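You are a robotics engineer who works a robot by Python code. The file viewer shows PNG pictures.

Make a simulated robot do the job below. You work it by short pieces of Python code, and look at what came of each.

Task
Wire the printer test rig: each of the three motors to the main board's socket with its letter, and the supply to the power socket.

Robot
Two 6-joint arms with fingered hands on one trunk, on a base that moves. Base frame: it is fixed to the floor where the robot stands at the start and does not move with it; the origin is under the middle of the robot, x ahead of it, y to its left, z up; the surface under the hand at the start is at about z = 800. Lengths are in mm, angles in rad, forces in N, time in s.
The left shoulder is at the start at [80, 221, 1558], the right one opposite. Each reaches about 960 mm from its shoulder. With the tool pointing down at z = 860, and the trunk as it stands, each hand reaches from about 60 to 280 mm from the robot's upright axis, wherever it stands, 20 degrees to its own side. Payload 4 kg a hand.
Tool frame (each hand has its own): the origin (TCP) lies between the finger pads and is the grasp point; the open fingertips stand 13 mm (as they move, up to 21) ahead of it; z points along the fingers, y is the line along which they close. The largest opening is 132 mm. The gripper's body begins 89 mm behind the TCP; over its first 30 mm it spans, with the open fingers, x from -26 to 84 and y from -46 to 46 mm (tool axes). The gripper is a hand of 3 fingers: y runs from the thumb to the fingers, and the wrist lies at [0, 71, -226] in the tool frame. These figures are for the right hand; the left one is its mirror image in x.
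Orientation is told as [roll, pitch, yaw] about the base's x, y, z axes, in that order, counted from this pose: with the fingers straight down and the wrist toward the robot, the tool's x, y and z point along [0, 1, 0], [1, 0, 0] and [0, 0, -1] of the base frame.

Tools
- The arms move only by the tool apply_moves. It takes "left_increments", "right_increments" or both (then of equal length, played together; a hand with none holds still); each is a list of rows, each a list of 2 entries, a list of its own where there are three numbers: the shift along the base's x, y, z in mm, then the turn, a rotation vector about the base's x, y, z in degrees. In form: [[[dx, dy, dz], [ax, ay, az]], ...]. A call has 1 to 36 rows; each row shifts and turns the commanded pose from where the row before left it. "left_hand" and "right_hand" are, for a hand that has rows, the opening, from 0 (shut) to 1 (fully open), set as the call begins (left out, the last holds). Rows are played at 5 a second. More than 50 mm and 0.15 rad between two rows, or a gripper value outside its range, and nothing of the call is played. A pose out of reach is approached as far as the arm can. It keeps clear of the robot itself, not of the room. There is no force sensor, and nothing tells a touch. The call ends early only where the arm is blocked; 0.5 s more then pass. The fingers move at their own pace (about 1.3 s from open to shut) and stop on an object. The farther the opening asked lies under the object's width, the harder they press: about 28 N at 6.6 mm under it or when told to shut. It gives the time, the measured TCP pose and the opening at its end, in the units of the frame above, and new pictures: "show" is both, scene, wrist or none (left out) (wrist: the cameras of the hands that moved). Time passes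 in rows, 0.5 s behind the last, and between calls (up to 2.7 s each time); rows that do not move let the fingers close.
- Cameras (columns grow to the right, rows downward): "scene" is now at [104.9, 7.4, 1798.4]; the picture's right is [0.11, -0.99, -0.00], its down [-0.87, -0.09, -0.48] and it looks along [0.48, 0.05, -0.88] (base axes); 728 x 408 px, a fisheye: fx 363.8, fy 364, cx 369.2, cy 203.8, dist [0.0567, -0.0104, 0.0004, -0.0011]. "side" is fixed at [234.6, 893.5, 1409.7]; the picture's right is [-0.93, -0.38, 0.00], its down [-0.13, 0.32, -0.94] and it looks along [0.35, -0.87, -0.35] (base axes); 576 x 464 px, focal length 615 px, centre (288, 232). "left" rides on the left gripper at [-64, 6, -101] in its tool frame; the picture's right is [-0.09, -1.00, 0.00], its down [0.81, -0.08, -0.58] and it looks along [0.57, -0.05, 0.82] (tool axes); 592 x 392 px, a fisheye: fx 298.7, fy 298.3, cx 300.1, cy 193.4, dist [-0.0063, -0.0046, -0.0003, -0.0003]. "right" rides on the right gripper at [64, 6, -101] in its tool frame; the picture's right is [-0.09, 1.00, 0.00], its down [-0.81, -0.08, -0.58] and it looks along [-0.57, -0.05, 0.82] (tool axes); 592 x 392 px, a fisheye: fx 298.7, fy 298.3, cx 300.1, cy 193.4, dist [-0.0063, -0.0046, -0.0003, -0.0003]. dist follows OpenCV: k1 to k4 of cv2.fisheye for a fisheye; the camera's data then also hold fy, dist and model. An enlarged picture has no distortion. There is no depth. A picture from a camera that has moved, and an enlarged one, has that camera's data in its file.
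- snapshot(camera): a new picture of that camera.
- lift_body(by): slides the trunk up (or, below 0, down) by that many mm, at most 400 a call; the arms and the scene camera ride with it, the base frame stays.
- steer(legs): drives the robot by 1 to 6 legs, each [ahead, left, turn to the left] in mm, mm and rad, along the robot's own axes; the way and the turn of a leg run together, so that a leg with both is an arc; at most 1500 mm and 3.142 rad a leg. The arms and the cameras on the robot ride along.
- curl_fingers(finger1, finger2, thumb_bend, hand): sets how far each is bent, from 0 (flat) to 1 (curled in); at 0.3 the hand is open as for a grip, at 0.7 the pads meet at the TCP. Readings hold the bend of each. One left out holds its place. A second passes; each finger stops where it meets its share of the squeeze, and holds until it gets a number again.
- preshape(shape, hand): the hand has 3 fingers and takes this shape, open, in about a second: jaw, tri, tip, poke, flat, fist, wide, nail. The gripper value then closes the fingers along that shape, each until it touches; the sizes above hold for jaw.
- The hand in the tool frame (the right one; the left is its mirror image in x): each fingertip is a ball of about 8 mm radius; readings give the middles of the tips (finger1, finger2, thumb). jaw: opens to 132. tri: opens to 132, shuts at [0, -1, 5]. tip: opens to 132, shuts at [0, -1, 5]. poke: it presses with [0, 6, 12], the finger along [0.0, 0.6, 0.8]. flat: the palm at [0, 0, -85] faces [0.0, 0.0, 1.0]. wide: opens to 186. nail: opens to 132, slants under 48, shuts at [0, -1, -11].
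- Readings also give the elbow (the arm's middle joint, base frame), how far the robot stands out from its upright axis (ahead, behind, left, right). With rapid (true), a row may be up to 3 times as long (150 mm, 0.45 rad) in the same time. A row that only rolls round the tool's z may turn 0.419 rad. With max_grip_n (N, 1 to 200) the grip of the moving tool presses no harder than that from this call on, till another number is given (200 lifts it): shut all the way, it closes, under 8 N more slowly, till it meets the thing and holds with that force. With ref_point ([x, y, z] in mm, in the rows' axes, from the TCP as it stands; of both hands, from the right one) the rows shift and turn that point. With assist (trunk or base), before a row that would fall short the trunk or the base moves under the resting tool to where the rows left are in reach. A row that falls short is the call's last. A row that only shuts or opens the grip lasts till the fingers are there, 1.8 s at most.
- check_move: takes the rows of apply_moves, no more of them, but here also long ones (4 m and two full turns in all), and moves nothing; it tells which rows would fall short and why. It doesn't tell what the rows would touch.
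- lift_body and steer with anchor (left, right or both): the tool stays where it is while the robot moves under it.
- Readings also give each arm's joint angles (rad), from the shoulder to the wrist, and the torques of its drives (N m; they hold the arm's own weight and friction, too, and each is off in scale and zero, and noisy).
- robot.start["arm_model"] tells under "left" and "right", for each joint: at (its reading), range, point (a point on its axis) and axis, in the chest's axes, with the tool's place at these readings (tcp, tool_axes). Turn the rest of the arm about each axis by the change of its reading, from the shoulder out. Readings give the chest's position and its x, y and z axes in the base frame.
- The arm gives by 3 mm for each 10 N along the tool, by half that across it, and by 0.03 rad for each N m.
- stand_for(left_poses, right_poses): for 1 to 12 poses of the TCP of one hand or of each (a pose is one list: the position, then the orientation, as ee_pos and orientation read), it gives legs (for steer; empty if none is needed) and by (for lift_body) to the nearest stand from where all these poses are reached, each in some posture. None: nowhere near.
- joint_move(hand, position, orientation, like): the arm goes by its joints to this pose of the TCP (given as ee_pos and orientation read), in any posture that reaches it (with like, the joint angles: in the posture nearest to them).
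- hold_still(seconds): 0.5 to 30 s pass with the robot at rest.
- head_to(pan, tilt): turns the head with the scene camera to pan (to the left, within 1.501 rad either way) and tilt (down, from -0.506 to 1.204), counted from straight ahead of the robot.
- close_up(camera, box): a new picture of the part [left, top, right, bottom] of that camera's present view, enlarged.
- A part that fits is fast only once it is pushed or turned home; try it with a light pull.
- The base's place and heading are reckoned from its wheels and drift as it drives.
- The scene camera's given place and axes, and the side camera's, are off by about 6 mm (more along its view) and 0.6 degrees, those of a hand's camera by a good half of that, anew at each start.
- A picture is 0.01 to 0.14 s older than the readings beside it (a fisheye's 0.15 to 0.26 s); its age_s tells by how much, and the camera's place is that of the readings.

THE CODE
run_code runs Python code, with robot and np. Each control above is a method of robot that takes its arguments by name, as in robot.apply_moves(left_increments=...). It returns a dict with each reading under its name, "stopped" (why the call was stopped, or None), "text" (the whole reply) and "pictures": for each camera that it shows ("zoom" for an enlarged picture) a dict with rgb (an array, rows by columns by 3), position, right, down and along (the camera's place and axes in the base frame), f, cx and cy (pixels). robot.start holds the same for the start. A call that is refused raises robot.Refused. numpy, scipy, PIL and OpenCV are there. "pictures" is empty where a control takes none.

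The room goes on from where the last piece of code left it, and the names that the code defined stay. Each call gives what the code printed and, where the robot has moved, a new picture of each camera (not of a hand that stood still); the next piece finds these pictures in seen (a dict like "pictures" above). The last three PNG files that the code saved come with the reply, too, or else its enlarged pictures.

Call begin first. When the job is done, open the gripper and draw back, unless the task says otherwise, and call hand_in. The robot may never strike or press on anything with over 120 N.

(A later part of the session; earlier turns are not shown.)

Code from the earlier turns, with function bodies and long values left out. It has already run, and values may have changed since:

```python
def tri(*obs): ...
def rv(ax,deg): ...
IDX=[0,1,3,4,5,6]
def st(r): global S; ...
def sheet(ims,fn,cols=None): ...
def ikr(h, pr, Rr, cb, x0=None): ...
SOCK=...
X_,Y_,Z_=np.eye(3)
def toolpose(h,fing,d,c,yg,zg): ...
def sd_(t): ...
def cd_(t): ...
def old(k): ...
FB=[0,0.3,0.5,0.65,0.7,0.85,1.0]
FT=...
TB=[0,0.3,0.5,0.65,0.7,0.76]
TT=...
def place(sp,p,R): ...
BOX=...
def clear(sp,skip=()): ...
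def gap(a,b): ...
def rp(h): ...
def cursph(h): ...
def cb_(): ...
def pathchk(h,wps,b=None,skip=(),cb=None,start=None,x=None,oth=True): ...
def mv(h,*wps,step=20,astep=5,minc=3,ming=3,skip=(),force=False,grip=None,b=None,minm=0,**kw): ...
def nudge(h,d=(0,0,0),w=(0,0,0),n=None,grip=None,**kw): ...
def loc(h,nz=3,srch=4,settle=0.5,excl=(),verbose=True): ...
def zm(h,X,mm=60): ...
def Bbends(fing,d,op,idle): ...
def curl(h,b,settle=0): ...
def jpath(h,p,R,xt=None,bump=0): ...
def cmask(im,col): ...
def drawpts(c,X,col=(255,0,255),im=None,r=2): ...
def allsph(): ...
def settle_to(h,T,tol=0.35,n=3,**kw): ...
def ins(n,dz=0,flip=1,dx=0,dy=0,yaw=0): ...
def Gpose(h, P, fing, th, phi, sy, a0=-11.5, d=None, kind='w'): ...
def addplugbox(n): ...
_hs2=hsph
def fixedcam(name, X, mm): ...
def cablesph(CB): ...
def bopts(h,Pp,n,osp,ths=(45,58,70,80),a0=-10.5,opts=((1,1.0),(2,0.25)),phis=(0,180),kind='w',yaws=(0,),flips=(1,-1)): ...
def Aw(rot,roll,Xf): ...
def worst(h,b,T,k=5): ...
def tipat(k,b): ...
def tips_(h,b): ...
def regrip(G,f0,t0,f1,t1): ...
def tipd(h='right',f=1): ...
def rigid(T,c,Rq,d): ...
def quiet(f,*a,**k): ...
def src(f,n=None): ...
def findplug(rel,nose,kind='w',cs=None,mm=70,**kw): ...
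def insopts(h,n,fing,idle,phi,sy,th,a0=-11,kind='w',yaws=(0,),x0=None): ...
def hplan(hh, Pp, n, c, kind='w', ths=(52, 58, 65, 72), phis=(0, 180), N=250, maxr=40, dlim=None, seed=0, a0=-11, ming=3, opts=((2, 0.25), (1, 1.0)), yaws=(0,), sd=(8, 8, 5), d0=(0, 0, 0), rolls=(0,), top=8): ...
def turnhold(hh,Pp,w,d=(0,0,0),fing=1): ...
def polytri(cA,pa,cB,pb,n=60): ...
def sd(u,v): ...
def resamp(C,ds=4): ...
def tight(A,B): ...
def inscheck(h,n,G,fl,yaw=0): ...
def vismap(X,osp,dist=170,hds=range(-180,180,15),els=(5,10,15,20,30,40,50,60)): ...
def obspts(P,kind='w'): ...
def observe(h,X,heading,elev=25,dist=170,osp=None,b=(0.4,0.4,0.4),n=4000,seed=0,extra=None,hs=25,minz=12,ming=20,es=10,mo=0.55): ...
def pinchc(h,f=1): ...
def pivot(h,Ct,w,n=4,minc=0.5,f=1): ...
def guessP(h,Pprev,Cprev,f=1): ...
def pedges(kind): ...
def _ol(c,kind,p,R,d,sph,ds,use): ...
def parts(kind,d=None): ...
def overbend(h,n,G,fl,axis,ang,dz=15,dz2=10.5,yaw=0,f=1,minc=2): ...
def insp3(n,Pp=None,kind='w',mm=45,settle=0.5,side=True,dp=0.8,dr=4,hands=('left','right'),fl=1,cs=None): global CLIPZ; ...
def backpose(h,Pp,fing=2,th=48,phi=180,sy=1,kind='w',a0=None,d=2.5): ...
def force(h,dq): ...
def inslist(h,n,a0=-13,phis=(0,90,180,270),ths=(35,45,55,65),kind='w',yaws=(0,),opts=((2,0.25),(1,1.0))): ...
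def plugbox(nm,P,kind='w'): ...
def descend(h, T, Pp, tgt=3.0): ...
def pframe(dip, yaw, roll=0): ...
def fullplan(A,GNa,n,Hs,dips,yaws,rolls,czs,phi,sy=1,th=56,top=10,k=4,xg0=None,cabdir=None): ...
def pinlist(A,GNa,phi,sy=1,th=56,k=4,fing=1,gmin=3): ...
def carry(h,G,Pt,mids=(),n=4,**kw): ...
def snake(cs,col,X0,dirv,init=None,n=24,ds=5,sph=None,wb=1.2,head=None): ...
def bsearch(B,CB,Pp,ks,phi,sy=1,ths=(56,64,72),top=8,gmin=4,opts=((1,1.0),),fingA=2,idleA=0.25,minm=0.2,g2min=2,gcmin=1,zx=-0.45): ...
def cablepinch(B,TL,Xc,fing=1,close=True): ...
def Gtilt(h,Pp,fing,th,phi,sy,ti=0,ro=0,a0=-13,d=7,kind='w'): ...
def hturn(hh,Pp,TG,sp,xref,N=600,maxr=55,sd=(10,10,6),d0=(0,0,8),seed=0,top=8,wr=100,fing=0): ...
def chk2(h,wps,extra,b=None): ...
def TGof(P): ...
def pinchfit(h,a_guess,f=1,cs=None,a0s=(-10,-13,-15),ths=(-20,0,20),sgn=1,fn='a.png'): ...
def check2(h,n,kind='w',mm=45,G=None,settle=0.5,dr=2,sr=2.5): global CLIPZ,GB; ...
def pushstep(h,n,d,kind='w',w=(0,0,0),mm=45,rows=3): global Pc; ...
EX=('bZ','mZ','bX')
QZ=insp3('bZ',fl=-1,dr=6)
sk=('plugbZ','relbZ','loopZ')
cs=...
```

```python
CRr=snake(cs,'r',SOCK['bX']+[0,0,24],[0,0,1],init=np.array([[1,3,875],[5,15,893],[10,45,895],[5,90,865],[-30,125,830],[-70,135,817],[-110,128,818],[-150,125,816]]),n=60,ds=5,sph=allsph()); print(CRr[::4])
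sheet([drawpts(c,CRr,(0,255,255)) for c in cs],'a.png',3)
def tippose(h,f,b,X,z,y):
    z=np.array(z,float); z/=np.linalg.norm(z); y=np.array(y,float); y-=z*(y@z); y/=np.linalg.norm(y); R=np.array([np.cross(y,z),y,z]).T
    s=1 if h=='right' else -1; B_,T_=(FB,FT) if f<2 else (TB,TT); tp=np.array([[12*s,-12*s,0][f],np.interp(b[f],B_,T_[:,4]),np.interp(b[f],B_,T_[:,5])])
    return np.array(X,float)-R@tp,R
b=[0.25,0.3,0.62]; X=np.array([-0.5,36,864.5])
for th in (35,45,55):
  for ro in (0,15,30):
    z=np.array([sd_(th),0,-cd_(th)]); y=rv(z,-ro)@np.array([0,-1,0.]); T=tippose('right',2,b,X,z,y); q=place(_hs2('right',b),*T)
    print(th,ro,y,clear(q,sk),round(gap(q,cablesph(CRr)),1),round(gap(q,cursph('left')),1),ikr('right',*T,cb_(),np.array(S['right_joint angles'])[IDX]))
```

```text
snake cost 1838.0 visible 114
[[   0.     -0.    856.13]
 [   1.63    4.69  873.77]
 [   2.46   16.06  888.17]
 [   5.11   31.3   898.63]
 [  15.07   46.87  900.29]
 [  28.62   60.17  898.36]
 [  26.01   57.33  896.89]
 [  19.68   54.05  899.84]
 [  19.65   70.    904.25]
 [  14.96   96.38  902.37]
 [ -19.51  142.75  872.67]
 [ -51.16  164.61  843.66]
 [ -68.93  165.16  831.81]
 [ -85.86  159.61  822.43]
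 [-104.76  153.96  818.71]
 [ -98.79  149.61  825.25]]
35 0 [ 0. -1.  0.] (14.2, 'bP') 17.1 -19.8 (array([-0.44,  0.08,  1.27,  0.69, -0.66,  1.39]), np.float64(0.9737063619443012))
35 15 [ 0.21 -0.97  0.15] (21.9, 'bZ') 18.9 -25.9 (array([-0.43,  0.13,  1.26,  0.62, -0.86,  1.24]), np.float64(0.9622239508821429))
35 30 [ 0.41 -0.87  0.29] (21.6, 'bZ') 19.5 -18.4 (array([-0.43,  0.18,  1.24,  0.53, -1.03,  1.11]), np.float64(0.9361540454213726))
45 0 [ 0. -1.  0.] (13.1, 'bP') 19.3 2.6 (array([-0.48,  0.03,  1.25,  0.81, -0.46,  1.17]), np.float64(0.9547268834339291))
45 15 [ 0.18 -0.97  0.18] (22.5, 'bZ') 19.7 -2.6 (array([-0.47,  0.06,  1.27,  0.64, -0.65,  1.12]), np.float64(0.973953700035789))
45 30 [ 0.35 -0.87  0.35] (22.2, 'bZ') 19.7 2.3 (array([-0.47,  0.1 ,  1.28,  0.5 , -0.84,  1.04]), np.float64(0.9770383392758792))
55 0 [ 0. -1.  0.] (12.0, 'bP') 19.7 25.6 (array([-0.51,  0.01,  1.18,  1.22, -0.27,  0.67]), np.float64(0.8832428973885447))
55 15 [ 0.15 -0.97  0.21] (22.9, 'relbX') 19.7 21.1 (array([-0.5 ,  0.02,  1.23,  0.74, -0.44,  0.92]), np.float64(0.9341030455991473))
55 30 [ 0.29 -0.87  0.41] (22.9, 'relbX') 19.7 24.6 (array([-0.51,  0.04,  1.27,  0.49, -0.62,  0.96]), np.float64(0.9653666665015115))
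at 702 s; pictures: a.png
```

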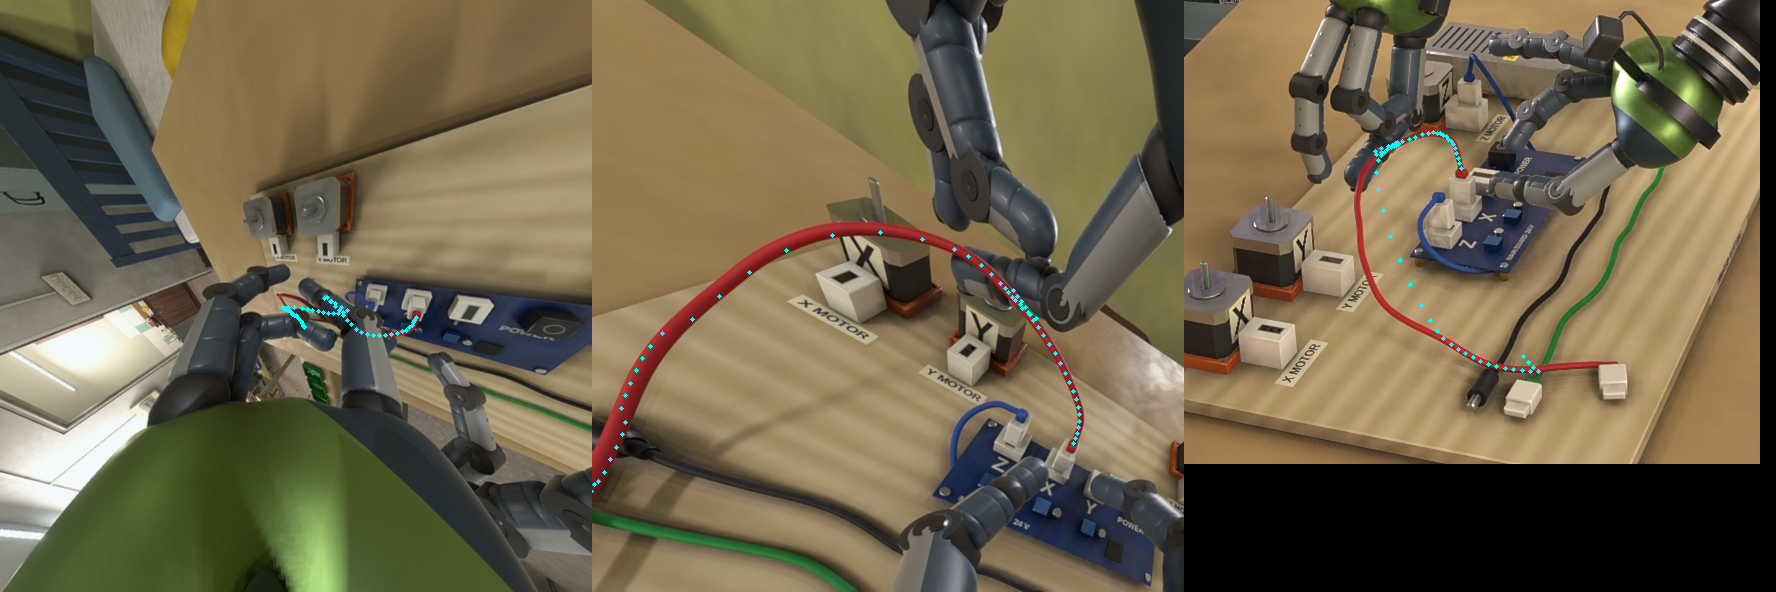

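```python
p,R=rp('right'); mv('right',(p+[-12,0,22],R),step=10)
curl('right',[0.25,0.3,0.62],0.6)
z=np.array([sd_(55),0,-cd_(55)]); y=rv(z,-15)@np.array([0,-1,0.]); TP=tippose('right',2,b,X,z,y)
wp=[(TP[0]+[-35,0,12],TP[1]),(TP[0]+[0,0,5],TP[1])]
print(pathchk('right',wp,skip=sk)); mv('right',*wp,step=8,skip=sk)
loc('right',excl=EX); settle_to('right',(TP[0]+[0,0,4],TP[1]),n=1,excl=EX)
def tipw(h,f): p,R=rp(h); return p+R@np.array(S[h+'_fingertips'][f])
print(tipw('right',2)); QZ=insp3('bZ',QZ,fl=-1,dr=2,mm=60)
```

```text
mv right margin 1.01 clear (29.2, 'relbX') gap 56.7 err [-1.28 -0.2   0.32] 0.1
curl right [0.25, 0.3, 0.62] [[11.2, 78.8, 2.5], [-12.2, 73.4, 5.2], [-0.1, -23.0, 3.5]]
(0.957, (23.3, 'relbX'), 19.9, array([-0.5 ,  0.01,  1.26,  0.72, -0.45,  0.95]))
mv right margin 0.957 clear (23.3, 'relbX') gap 19.9 err [0.75 0.32 0.42] 0.3
loc right [  0.5   14.23 875.62] off [-0.64 -1.38 -0.1 ] sd [0.06 0.05 0.07] vs read [ 0.48 -0.47 -1.57] n 19 res 0.34
settled right [-0.55 -0.5   0.19]
[ -0.75  37.06 868.54]
side off [1.05 2.75 0.  ] 11 [0.77 0.47 0.  ]
multifit [np.float32(0.8), np.float32(0.8), np.float32(0.8), np.float32(0.8), np.float32(0.8), np.float32(0.8)] p [  0.35  36.   832.68] w [0.998, 0.004, -0.056] a [-0.056, -0.003, -0.998] spread [0. 0. 0.]
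tip-slot [-0.05  0.01 -6.26] seat gap 0.63 tilt x,y [-3.18 -0.17] yaw 0.3
at 710 s; pictures: scene, right, side, a.png
```

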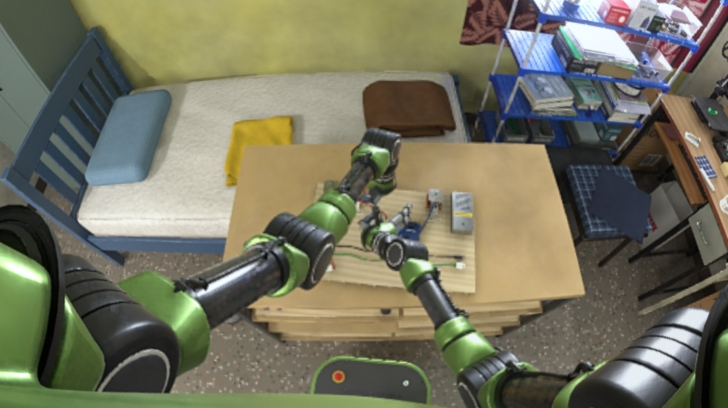

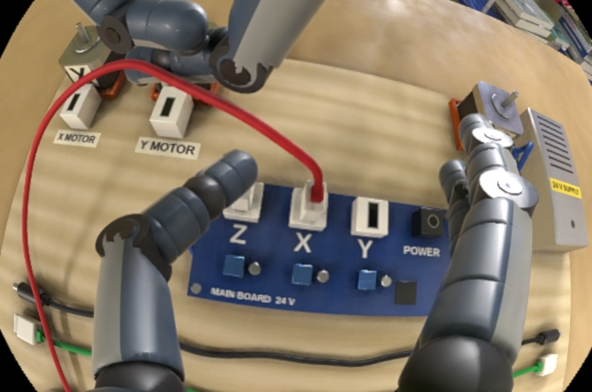

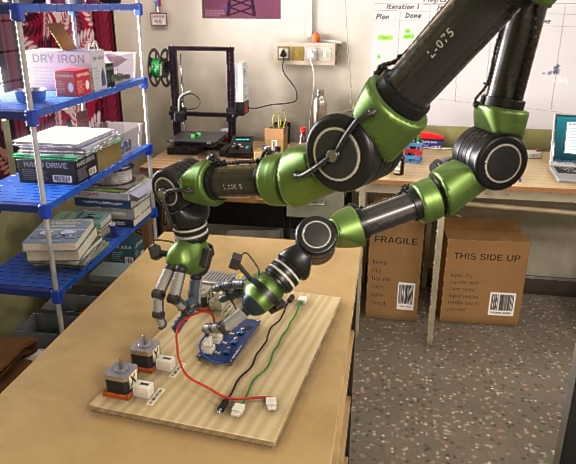

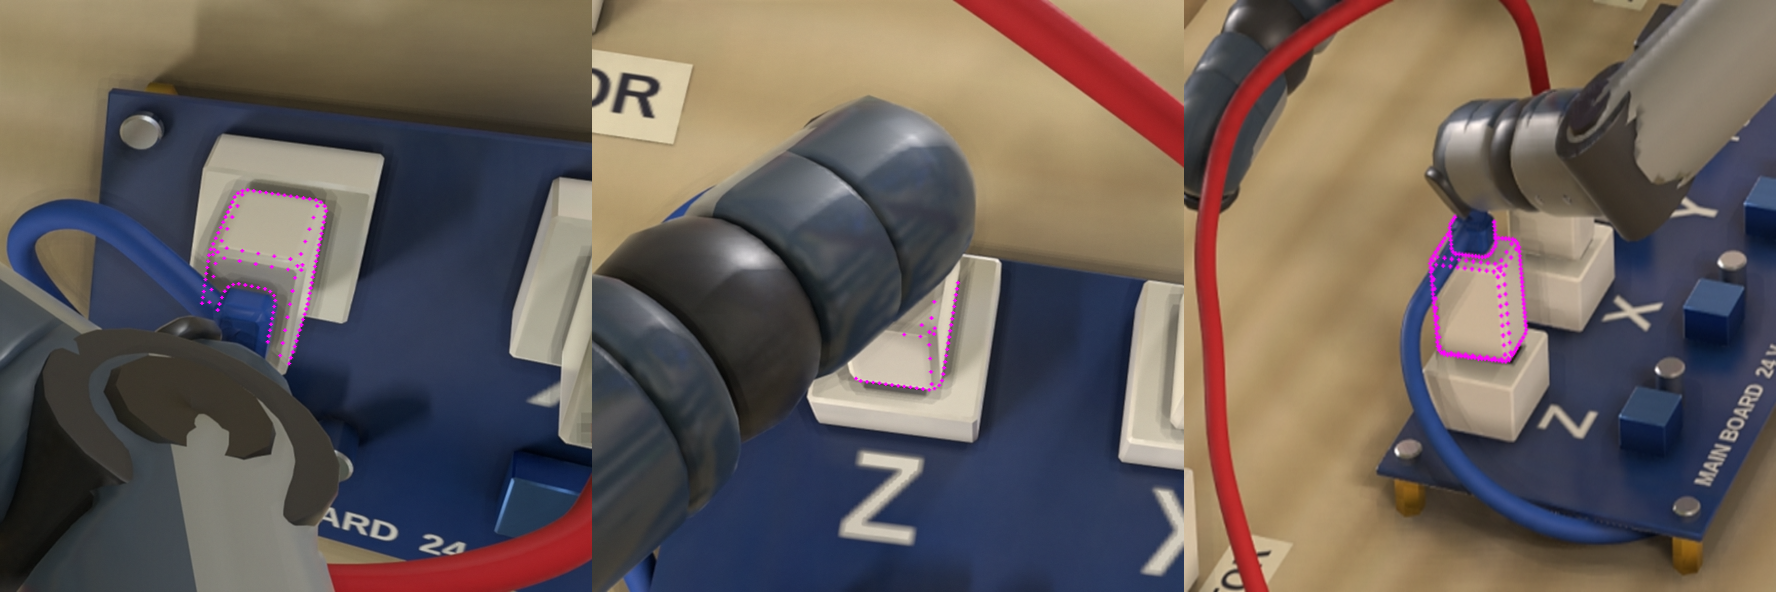

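```python
nudge('right',[0,-0.8,-2],n=2); q0=np.array(S['right_joint torques'])
for i in range(5):
    nudge('right',[0,0,-2.5],n=2); F=force('right',np.array(S['right_joint torques'])-q0); print(F,tipw('right',2),S['right_fingertips'][2])
    if F[2]<-13: break
QZ=insp3('bZ',QZ,fl=-1,dr=3,mm=60)
```

```text
[-0.66  0.44 -4.62] [ -1.73  35.35 866.06] [0.0, -22.2, 4.0]
[-1.47 -0.12 -5.46] [  0.26  34.73 865.6 ] [-0.2, -20.6, 4.7]
[-1.97 -1.91 -8.05] [ -0.31  36.03 866.07] [-0.2, -20.6, 4.7]
[  2.29   0.3  -15.21] [ -0.84  34.21 865.29] [-0.1, -18.9, 3.7]
side off [1.06 2.77 0.  ] 11 [0.79 0.46 0.  ]
multifit [np.float32(0.8), np.float32(0.8), np.float32(0.8), np.float32(0.8), np.float32(0.8), np.float32(0.8)] p [  0.4   35.93 832.  ] w [0.997, 0.007, -0.077] a [-0.078, 0.048, -0.996] spread [0.   0.   0.01]
tip-slot [-0.16  0.28 -6.93] seat gap -0.06 tilt x,y [-4.44  2.77] yaw 0.4
at 715 s; pictures: scene, right, side, a.png
```

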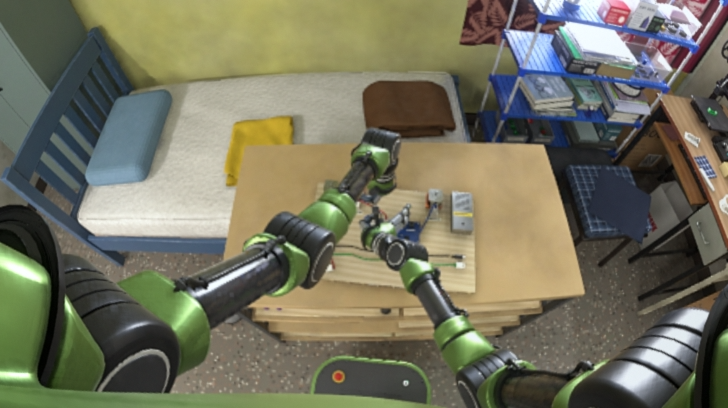

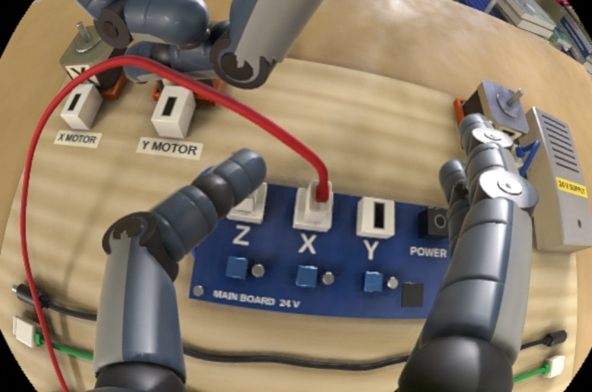

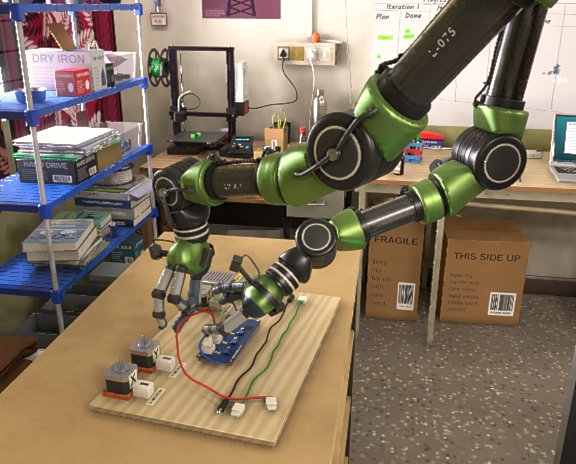

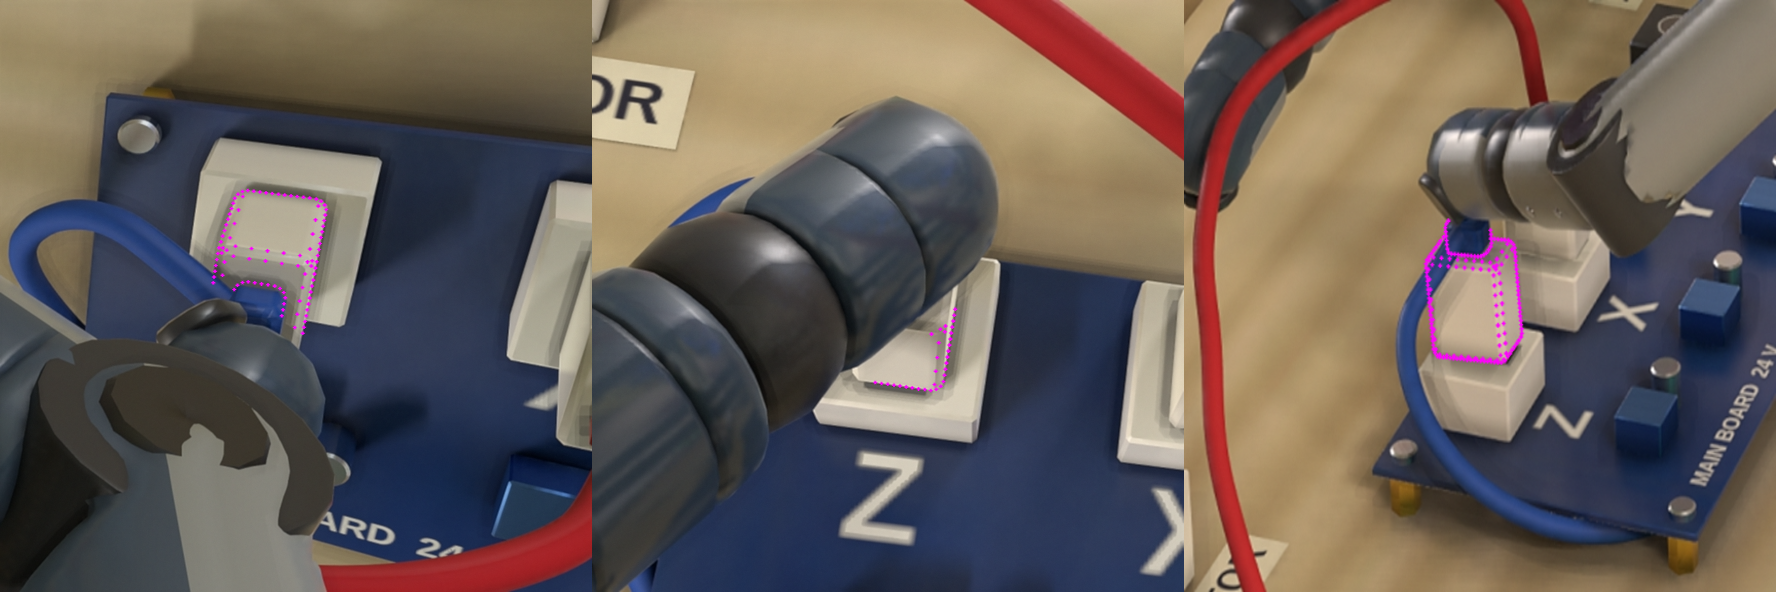

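```python
nudge('right',[-3,1.8,-0.5],n=3); print(force('right',np.array(S['right_joint torques'])-q0),tipw('right',2),S['right_fingertips'][2])
QZ=insp3('bZ',(QZ[0],ins('bZ',0,-1)[1]),fl=-1,dr=3,mm=60)
```

```text
[ -3.87  -0.38 -14.52] [ -1.5   35.52 865.51] [-0.5, -18.2, 3.6]
side off [0.94 2.8  0.  ] 10 [0.71 0.43 0.  ]
multifit [np.float32(0.78), np.float32(0.78), np.float32(0.78), np.float32(0.78), np.float32(0.78), np.float32(0.78)] p [  0.26  35.74 831.86] w [1.0, 0.001, -0.024] a [-0.024, 0.057, -0.998] spread [0.01 0.   0.03]
tip-slot [ 0.07  0.16 -7.08] seat gap -0.19 tilt x,y [-1.38  3.29] yaw 0.1
at 717 s; pictures: scene, side, a.png
```

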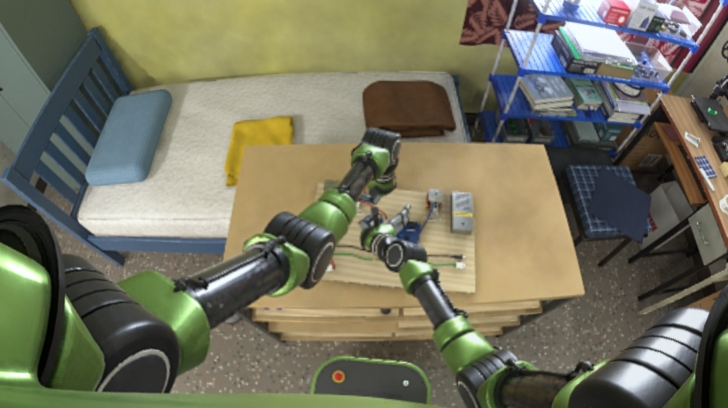

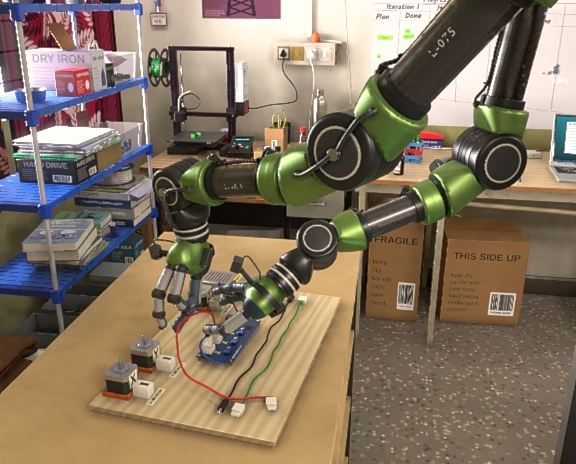

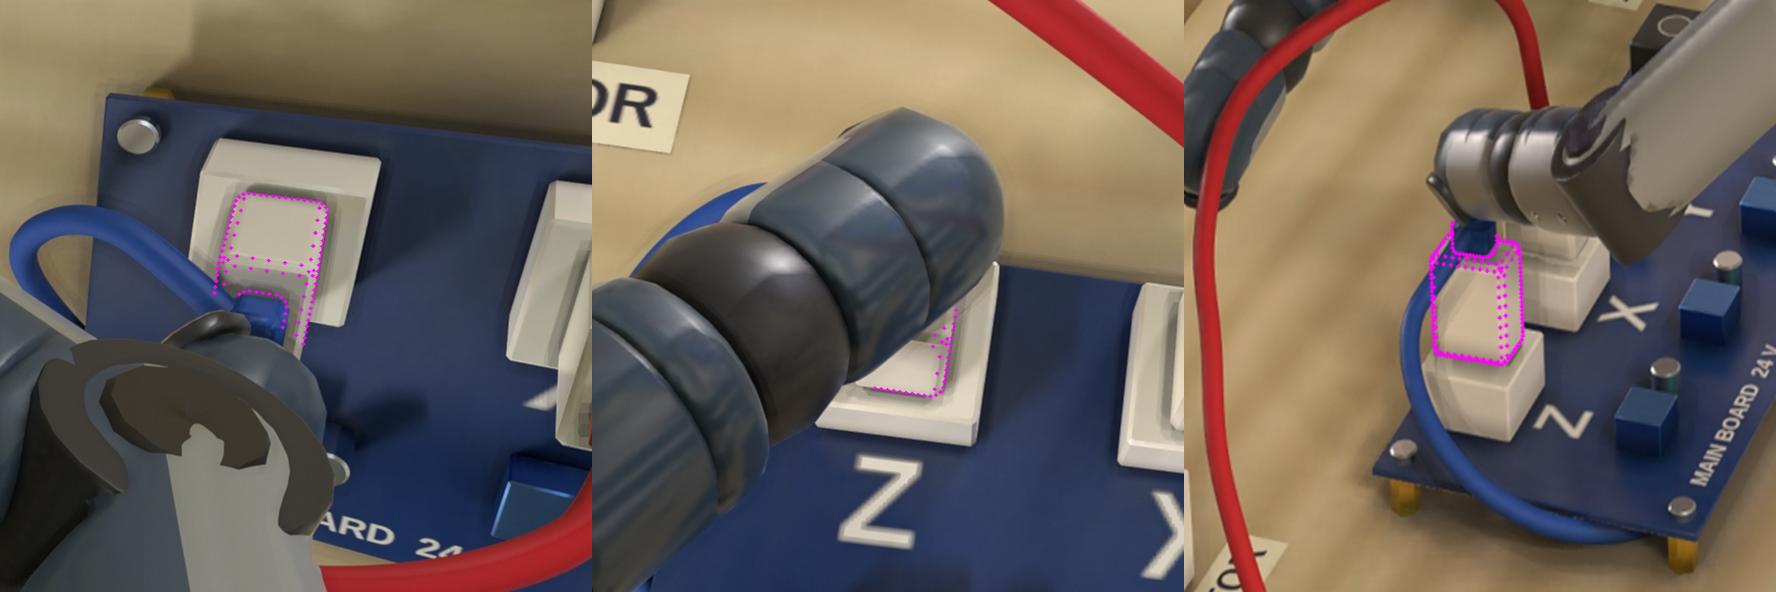

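```python
nudge('right',[-1.3,3,0],n=3); print(force('right',np.array(S['right_joint torques'])-q0),tipw('right',2),S['right_fingertips'][2])
QZ=insp3('bZ',(QZ[0],ins('bZ',0,-1)[1]),fl=-1,dr=2,mm=60,side=False)
nudge('right',[2.5,-3.5,11],n=4); nudge('right',[-25,0,8],n=4)
QZ=insp3('bZ',(QZ[0],ins('bZ',0,-1)[1]),fl=-1,dr=3,mm=45)
```

```text
[ -3.4    2.01 -14.52] [ -2.58  35.31 864.89] [-0.8, -15.6, 3.9]
multifit [np.float32(0.81), np.float32(0.81), np.float32(0.81), np.float32(0.81), np.float32(0.81), np.float32(0.81)] p [  0.18  35.97 831.51] w [1.0, -0.005, 0.007] a [0.007, -0.005, -1.0] spread [0.   0.   0.01]
tip-slot [ 0.2  -0.03 -7.45] seat gap -0.55 tilt x,y [ 0.39 -0.28] yaw -0.3
side off [0.95 2.8  0.  ] 10 [0.71 0.44 0.  ]
multifit [np.float32(0.81), np.float32(0.81), np.float32(0.81), np.float32(0.81), np.float32(0.81), np.float32(0.81)] p [  0.17  35.95 831.82] w [1.0, -0.006, 0.013] a [0.013, -0.002, -1.0] spread [0.05 0.01 0.07]
tip-slot [ 0.23 -0.03 -7.13] seat gap -0.23 tilt x,y [ 0.72 -0.11] yaw -0.4
at 721 s; pictures: scene, right, side, a.png
```

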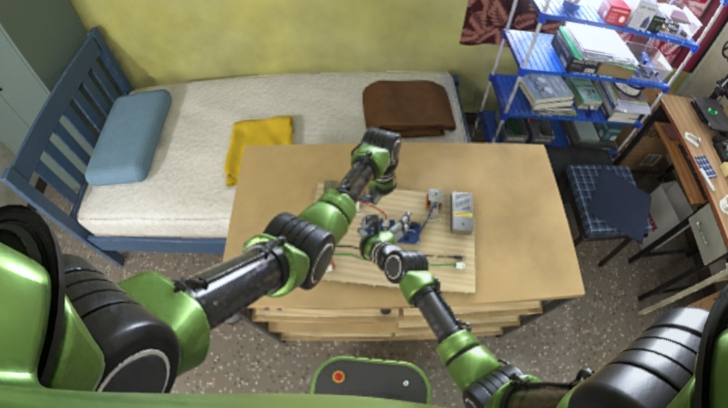

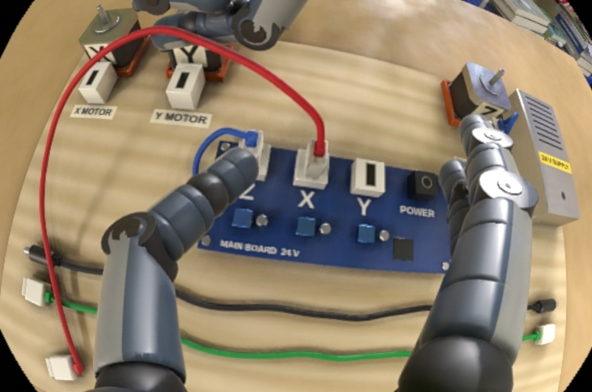

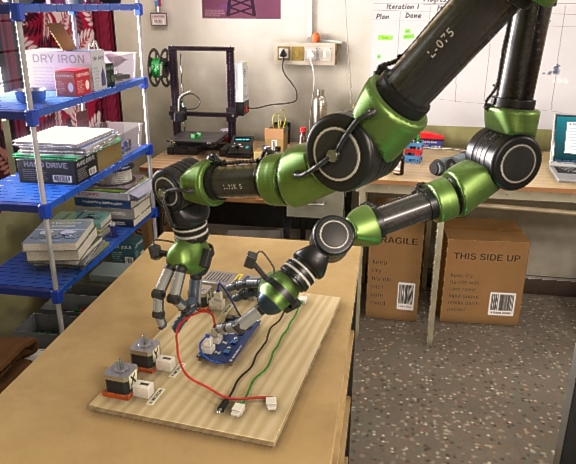

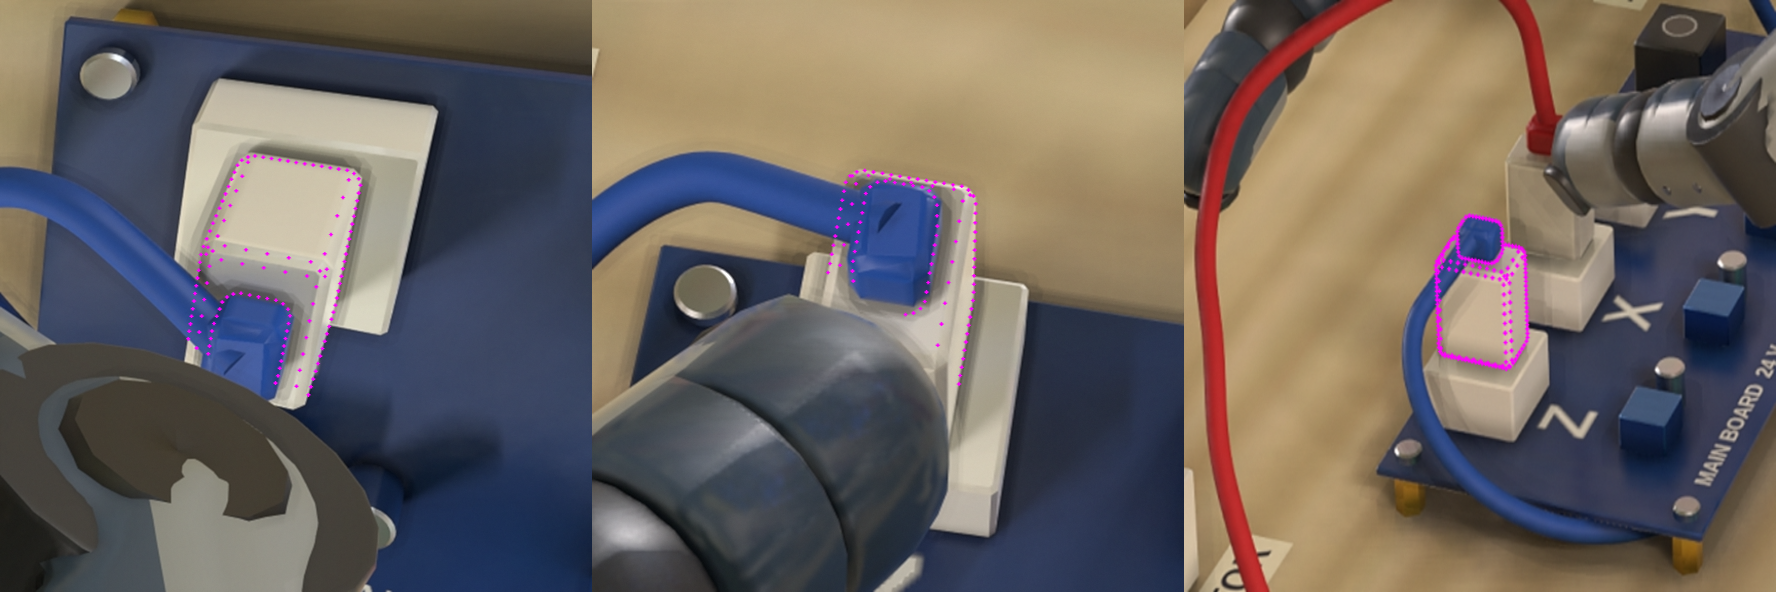

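```python
p,R=rp('right'); mv('right',(p+[-45,-15,30],R),step=15)
inslist('left','mX',ths=(45,55,65)); inslist('left','mY',ths=(45,55,65))
```

```text
mv right margin 0.952 clear (27.5, 'loopZ') gap 45.1 err [-1.97  1.32 -0.95] 0.2
mX left 2 180 -1 45 (0, (3.0, 'mX'), np.float64(0.86), array([ 0.01,  0.15,  1.16,  0.61, -1.05,  0.52])) z [ 0.71  0.04 -0.71]
mX left 2 180 -1 55 (0, (2.7, 'mX'), np.float64(0.86), array([ 0.01,  0.08,  1.16,  0.71, -0.86,  0.34])) z [ 0.82  0.04 -0.57]
mX left 2 180 -1 65 (0, (2.5, 'mX'), np.float64(0.79), array([ 0.01,  0.05,  1.09,  0.92, -0.68,  0.05])) z [ 0.91  0.04 -0.42]
mX left 1 180 1 45 (0, (3.0, 'mX'), np.float64(0.83), array([-0.2 ,  0.17,  1.13, -0.63, -1.15, -0.35])) z [ 0.71 -0.04 -0.71]
mX left 1 180 1 55 (0, (2.7, 'mX'), np.float64(0.82), array([-0.22,  0.11,  1.12, -0.76, -0.99, -0.15])) z [ 0.82 -0.04 -0.57]
mX left 1 180 1 65 (0, (2.5, 'mX'), np.float64(0.76), array([-0.24,  0.08,  1.06, -0.96, -0.84,  0.13])) z [ 0.91 -0.04 -0.42]
mX left 1 180 -1 45 (0, (4.0, 'mX'), np.float64(0.77), array([ 0.01,  0.05,  1.07,  1.72, -0.53,  0.53])) z [ 0.71  0.04 -0.71]
mX left 1 180 -1 55 (0, (4.0, 'mX'), np.float64(0.62), array([ 0.01,  0.07,  0.92,  2.16, -0.65,  0.01])) z [ 0.82  0.04 -0.57]
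mX left 1 180 -1 65 (0, (3.7, 'mX'), np.float64(0.34), array([ 0.01,  0.16,  0.64,  2.44, -0.9 , -0.38])) z [ 0.91  0.04 -0.42]
mY left 1 180 1 45 (0, (3.0, 'mY'), np.float64(0.73), array([-0.38,  0.25,  1.03, -0.64, -1.23, -0.18])) z [ 0.71 -0.04 -0.71]
mY left 1 180 1 55 (0, (2.8, 'mY'), np.float64(0.72), array([-0.41,  0.19,  1.02, -0.78, -1.1 ,  0.01])) z [ 0.82 -0.04 -0.57]
mY left 1 180 1 65 (0, (2.6, 'mY'), np.float64(0.65), array([-0.44,  0.16,  0.95, -0.97, -0.97,  0.28])) z [ 0.91 -0.04 -0.42]
at 723 s; pictures: scene, right, side
```

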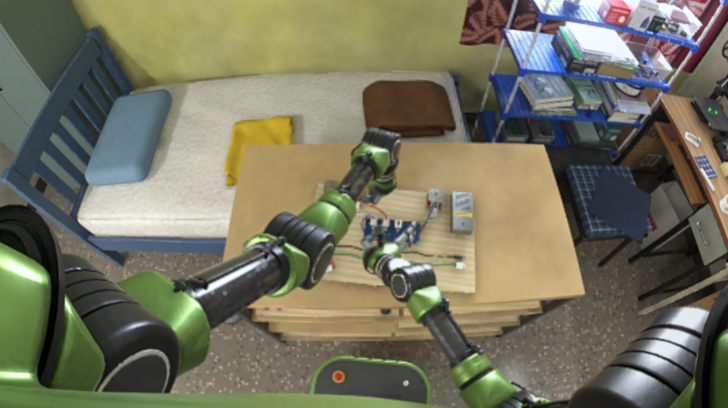

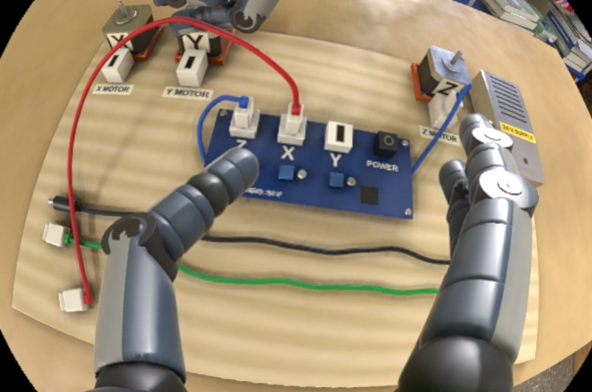

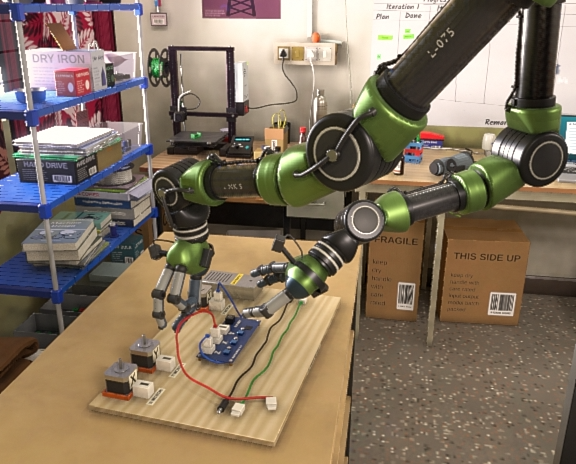

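```python
ptsR=np.array([[-60,165,837],[-100,155,820],[-155,140,817],[-20,145,870]])
ob=observe('left',ptsR,110,50,230,b=tuple(S['left_bend']),extra=cablesph(CRr),hs=20,es=10,minz=40,ming=40,mo=0.3); print(ob[0],ob[1][:,2])
p,R=rp('left'); mv('left',(p+[0,10,50],R),step=20)
wp=jpath('left',*ob,bump=30); r_=chk2('left',wp,cablesph(CRr)); print(r_)
if r_[2]>15: mv('left',*wp,step=30,astep=7)
loc('left',excl=EX); loc('right',settle=0,excl=EX)
cs=[zm('left',np.array([-70,140,840.]),240),zm('right',np.array([-70,140,840.]),240),fixedcam('side',np.array([-70,140,840.]),260)]
sheet([c['rgb'] for c in cs],'a.png',3)
```

```text
observe 3298 [101.86  49.03 145.91   1.  ] [ 0.15 -0.    1.5   0.68 -1.33  2.84] 0.16
[-148.48  140.98  899.48] [-0.4  -0.48 -0.78]
mv left margin 0.4 clear (40.2, 'loopZ') gap 76.9 err [-1.06  2.19 -1.98] 0.1
(0.161, (70.0, 'rig'), 27.0, array([ 0.15, -0.01,  1.5 ,  0.68, -1.33,  2.84]))
mv left margin 0.161 clear (70.0, 'rig') gap 56.6 err [-0.08 -0.75  0.61] 0.4
loc left [-146.76  140.49  900.83] off [0.38 1.09 1.78] sd [0.19 0.57 0.29] vs read [1.68 0.17 0.64] n 13 res 0.35
loc right [-72.36   1.64 910.88] off [-0.49  0.32 -1.02] sd [0.11 0.07 0.13] vs read [-0.33 -0.55 -0.21] n 16 res 0.25
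side off [0.38 3.22 0.  ] 6 [0.37 0.45 0.  ]
at 728 s; pictures: scene, left, side, a.png
```

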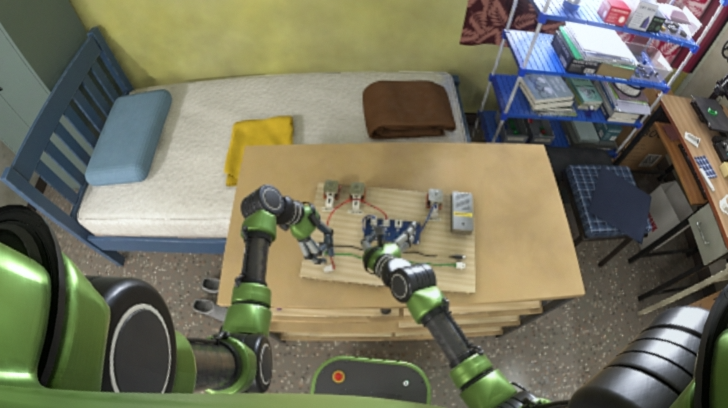

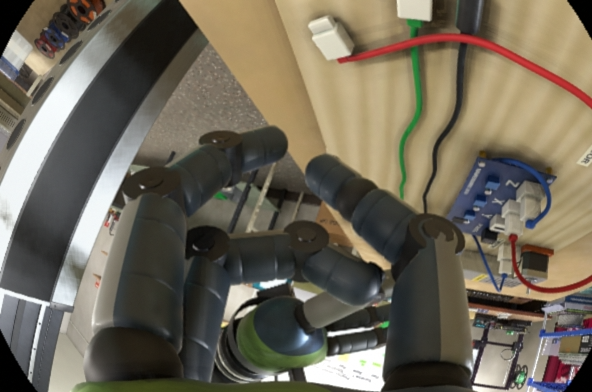

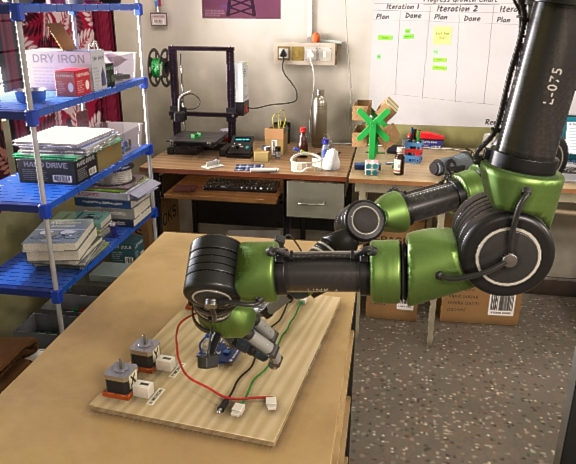

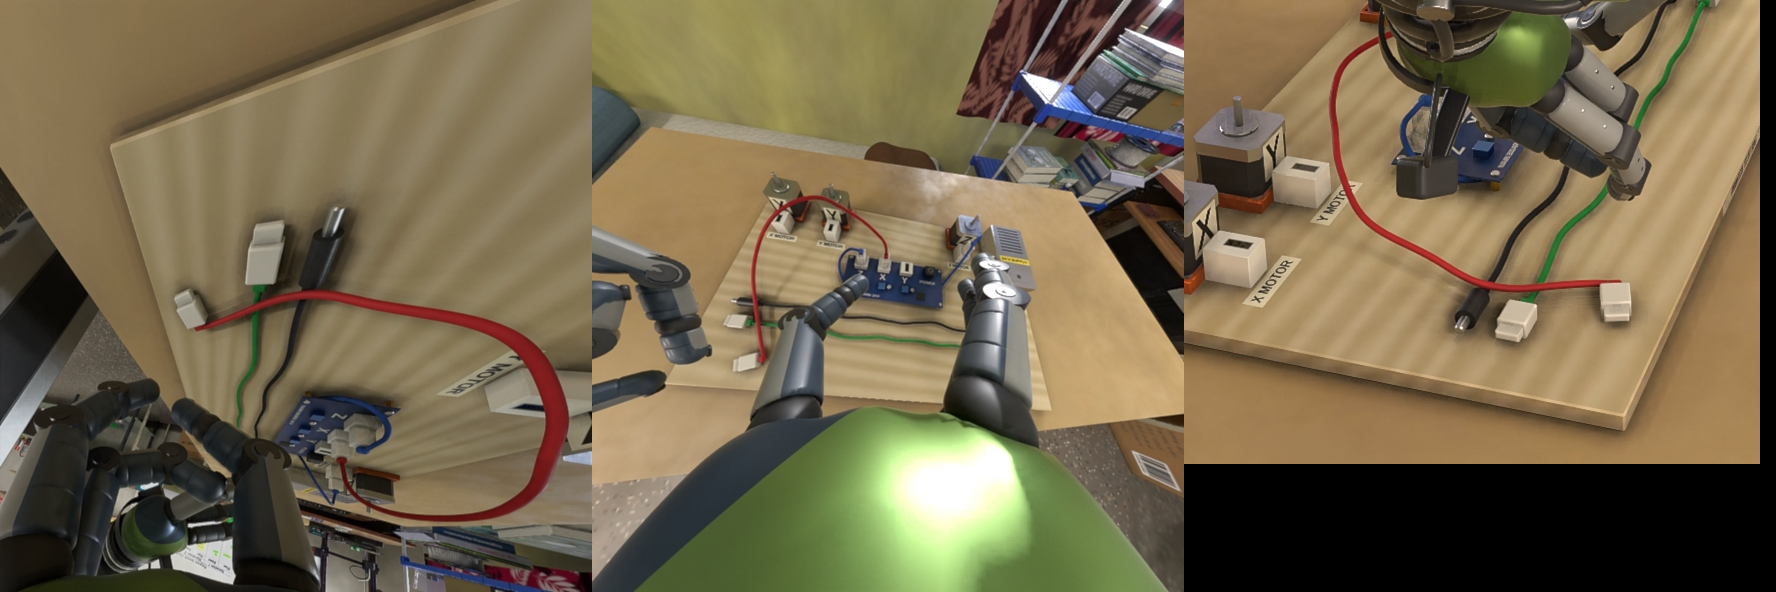

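```python
src(polytri)
X0=tri((cs[0],(200,326)),(cs[2],(1620-1184,283))); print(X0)
init=np.array([[-130,147,817],[-105,154,819],[-85,160,822],[-60,162,834],[-30,158,850],[-5,145,870],[10,120,892],[15,90,902],[10,55,902],[4,25,895],[1,5,874],[0,0,858]])
CRr=snake(cs,'r',X0[0],[1,0.2,0],init=init,n=72,ds=5,sph=allsph()); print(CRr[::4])
sheet([drawpts(c,CRr,(0,255,255)) for c in cs],'a.png',3)
```

```text
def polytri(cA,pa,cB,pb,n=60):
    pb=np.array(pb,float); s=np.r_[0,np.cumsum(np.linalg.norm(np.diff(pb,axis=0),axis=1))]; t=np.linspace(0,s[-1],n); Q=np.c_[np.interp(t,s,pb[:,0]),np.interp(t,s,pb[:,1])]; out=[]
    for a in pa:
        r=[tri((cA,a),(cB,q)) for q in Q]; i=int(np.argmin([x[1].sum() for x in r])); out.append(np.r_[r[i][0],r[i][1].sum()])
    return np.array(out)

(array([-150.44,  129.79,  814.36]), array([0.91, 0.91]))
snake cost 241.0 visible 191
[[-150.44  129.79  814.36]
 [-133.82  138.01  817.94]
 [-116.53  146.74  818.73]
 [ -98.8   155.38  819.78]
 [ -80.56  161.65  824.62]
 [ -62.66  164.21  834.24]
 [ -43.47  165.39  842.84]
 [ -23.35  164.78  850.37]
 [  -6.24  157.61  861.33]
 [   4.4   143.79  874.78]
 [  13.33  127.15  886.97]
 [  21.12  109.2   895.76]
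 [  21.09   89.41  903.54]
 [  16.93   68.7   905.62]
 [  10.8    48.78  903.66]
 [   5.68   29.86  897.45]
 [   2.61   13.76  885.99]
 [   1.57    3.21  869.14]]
at 728 s; pictures: a.png
```

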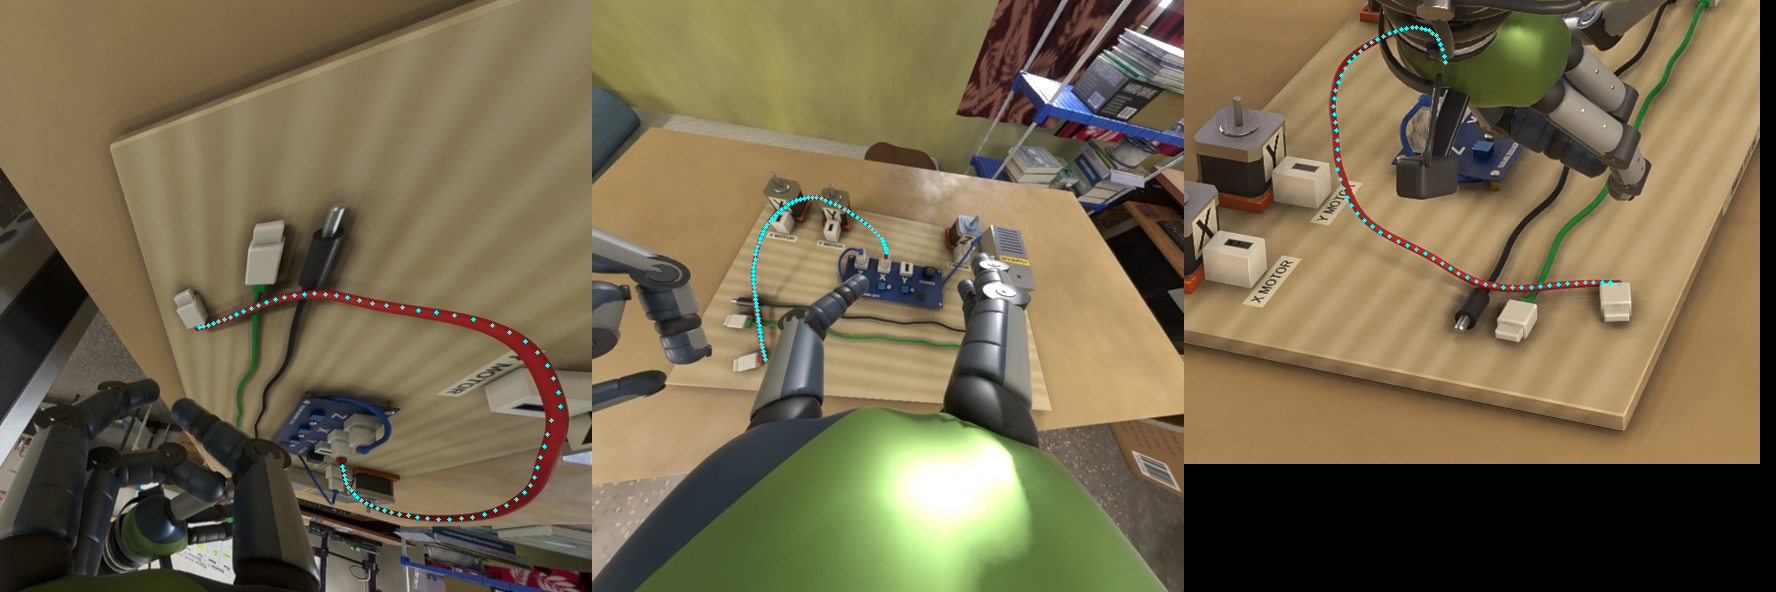

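```python
BOX['liegL']=(-118,-100,155,192,812,822); BOX['liekL']=(-90,-76,152,195,812,824)
def psearch(B,CB,ks,opts=((1,1.0),(2,0.25)),cmin=4,minm=0.2,top=10,cb=None,extra=None,gcmin=1,zmax=-0.2,rest=True):
    cb=cb_() if cb is None else cb; x0=np.array(S[B+'_joint angles'])[IDX]; out=[]
    for k in ks:
        X=CB[k]; tg=CB[k-1]-CB[k+1]; tg/=np.linalg.norm(tg); e1=np.cross(Z_,tg); e1/=np.linalg.norm(e1); e2=np.cross(tg,e1); rs=cablesph(np.vstack([CB[:max(k-3,1)],CB[k+4:]]))
        if extra is not None: rs=np.vstack([rs,extra])
        for fing,idle in opts:
            sp=_hs2(B,Bbends(fing,4.2,5,idle))
            for ps in range(-60,61,15):
                for s_ in [1,-1]:
                    y=s_*(cd_(ps)*e1+sd_(ps)*e2); n=-(cd_(ps)*e2-sd_(ps)*e1)
                    for th in range(30,151,15):
                        z=cd_(th)*tg+sd_(th)*n
                        if z[2]>zmax: continue
                        p,R=toolpose(B,fing,4.2,X,y,z); q=place(sp,p,R); c=clear(q)
                        if c[0]<cmin: continue
                        gc=min(gap(place(sp,p-R[:,2]*kk,R),rs) for kk in (0,12,30))
                        if gc<gcmin: continue
                        x,m=ikr(B,p,R,cb,x0)
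                        if m<minm or abs(x[4])<0.25: continue
                        out.append((round(min(c[0],10)/10+min(gc,8)/16+min(m,0.5)-0.1*np.abs(x-x0).max()-0.03*k,2),k,fing,ps,s_,th,c,round(gc,1),round(m,2),x,z,(p,R)))
    out.sort(key=lambda o:-o[0]); print(len(out))
    for o in out[:top]: print(*o[:-1])
    return out
out=psearch('right',CRr,(18,20,22),top=14)
```

```text
41
0.98 22 2 -15 1 105 (13.8, 'liekL') 3.2 0.67 [-0.69  0.26  0.97  0.74 -0.78  0.88] [ 0.6   0.29 -0.75]
0.98 22 2 -15 1 120 (10.9, 'liekL') 3.3 0.65 [-0.77  0.2   0.95  0.79 -0.43  0.74] [ 0.78  0.28 -0.56]
0.98 22 2 0 1 105 (10.5, 'liekL') 3.3 0.6 [-0.8   0.35  0.9   0.32 -0.79  1.32] [ 0.63  0.04 -0.78]
0.96 22 2 -15 1 90 (14.9, 'rig') 3.1 0.52 [-0.62  0.41  0.82  0.78 -1.05  0.92] [ 0.38  0.29 -0.88]
0.95 22 1 -15 1 75 (13.3, 'rig') 3.3 0.63 [-0.66  0.32  0.93  0.79 -0.46  2.15] [ 0.13  0.26 -0.96]
0.94 22 2 -30 1 105 (13.7, 'rig') 2.9 0.57 [-0.57  0.26  0.87  1.17 -0.88  0.4 ] [ 0.54  0.52 -0.66]
0.93 22 1 -30 1 75 (10.8, 'rig') 2.9 0.52 [-0.54  0.32  0.82  1.45 -0.62  1.52] [ 0.07  0.49 -0.87]
0.91 22 2 -30 1 120 (14.3, 'liekL') 3.0 0.55 [-0.64  0.2   0.85  1.48 -0.6   0.03] [ 0.73  0.48 -0.48]
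0.9 22 2 0 1 90 (13.3, 'liekL') 3.4 0.43 [-0.72  0.5   0.73  0.49 -1.    1.26] [ 0.41  0.03 -0.91]
0.87 22 1 -30 1 90 (10.6, 'rig') 2.8 0.58 [-0.61  0.21  0.88  1.97 -0.46  0.94] [ 0.32  0.52 -0.79]
0.86 22 1 -15 -1 105 (11.2, 'rig') 2.1 0.54 [-0.83  0.4   0.84 -0.35 -1.25  0.04] [ 0.6   0.29 -0.75]
0.82 22 1 -15 1 60 (13.7, 'rig') 3.4 0.36 [-0.6   0.52  0.66  0.84 -0.68  2.17] [-0.13  0.22 -0.97]
0.81 22 2 -30 1 90 (12.3, 'rig') 2.8 0.39 [-0.51  0.43  0.69  1.08 -1.14  0.53] [ 0.32  0.52 -0.79]
0.8 22 1 -15 1 105 (11.1, 'liekL') 3.1 0.4 [-0.81  0.2   0.87  0.17  0.27  2.6 ] [ 0.6   0.29 -0.75]
at 728 s; pictures: none, as the robot has not moved
```

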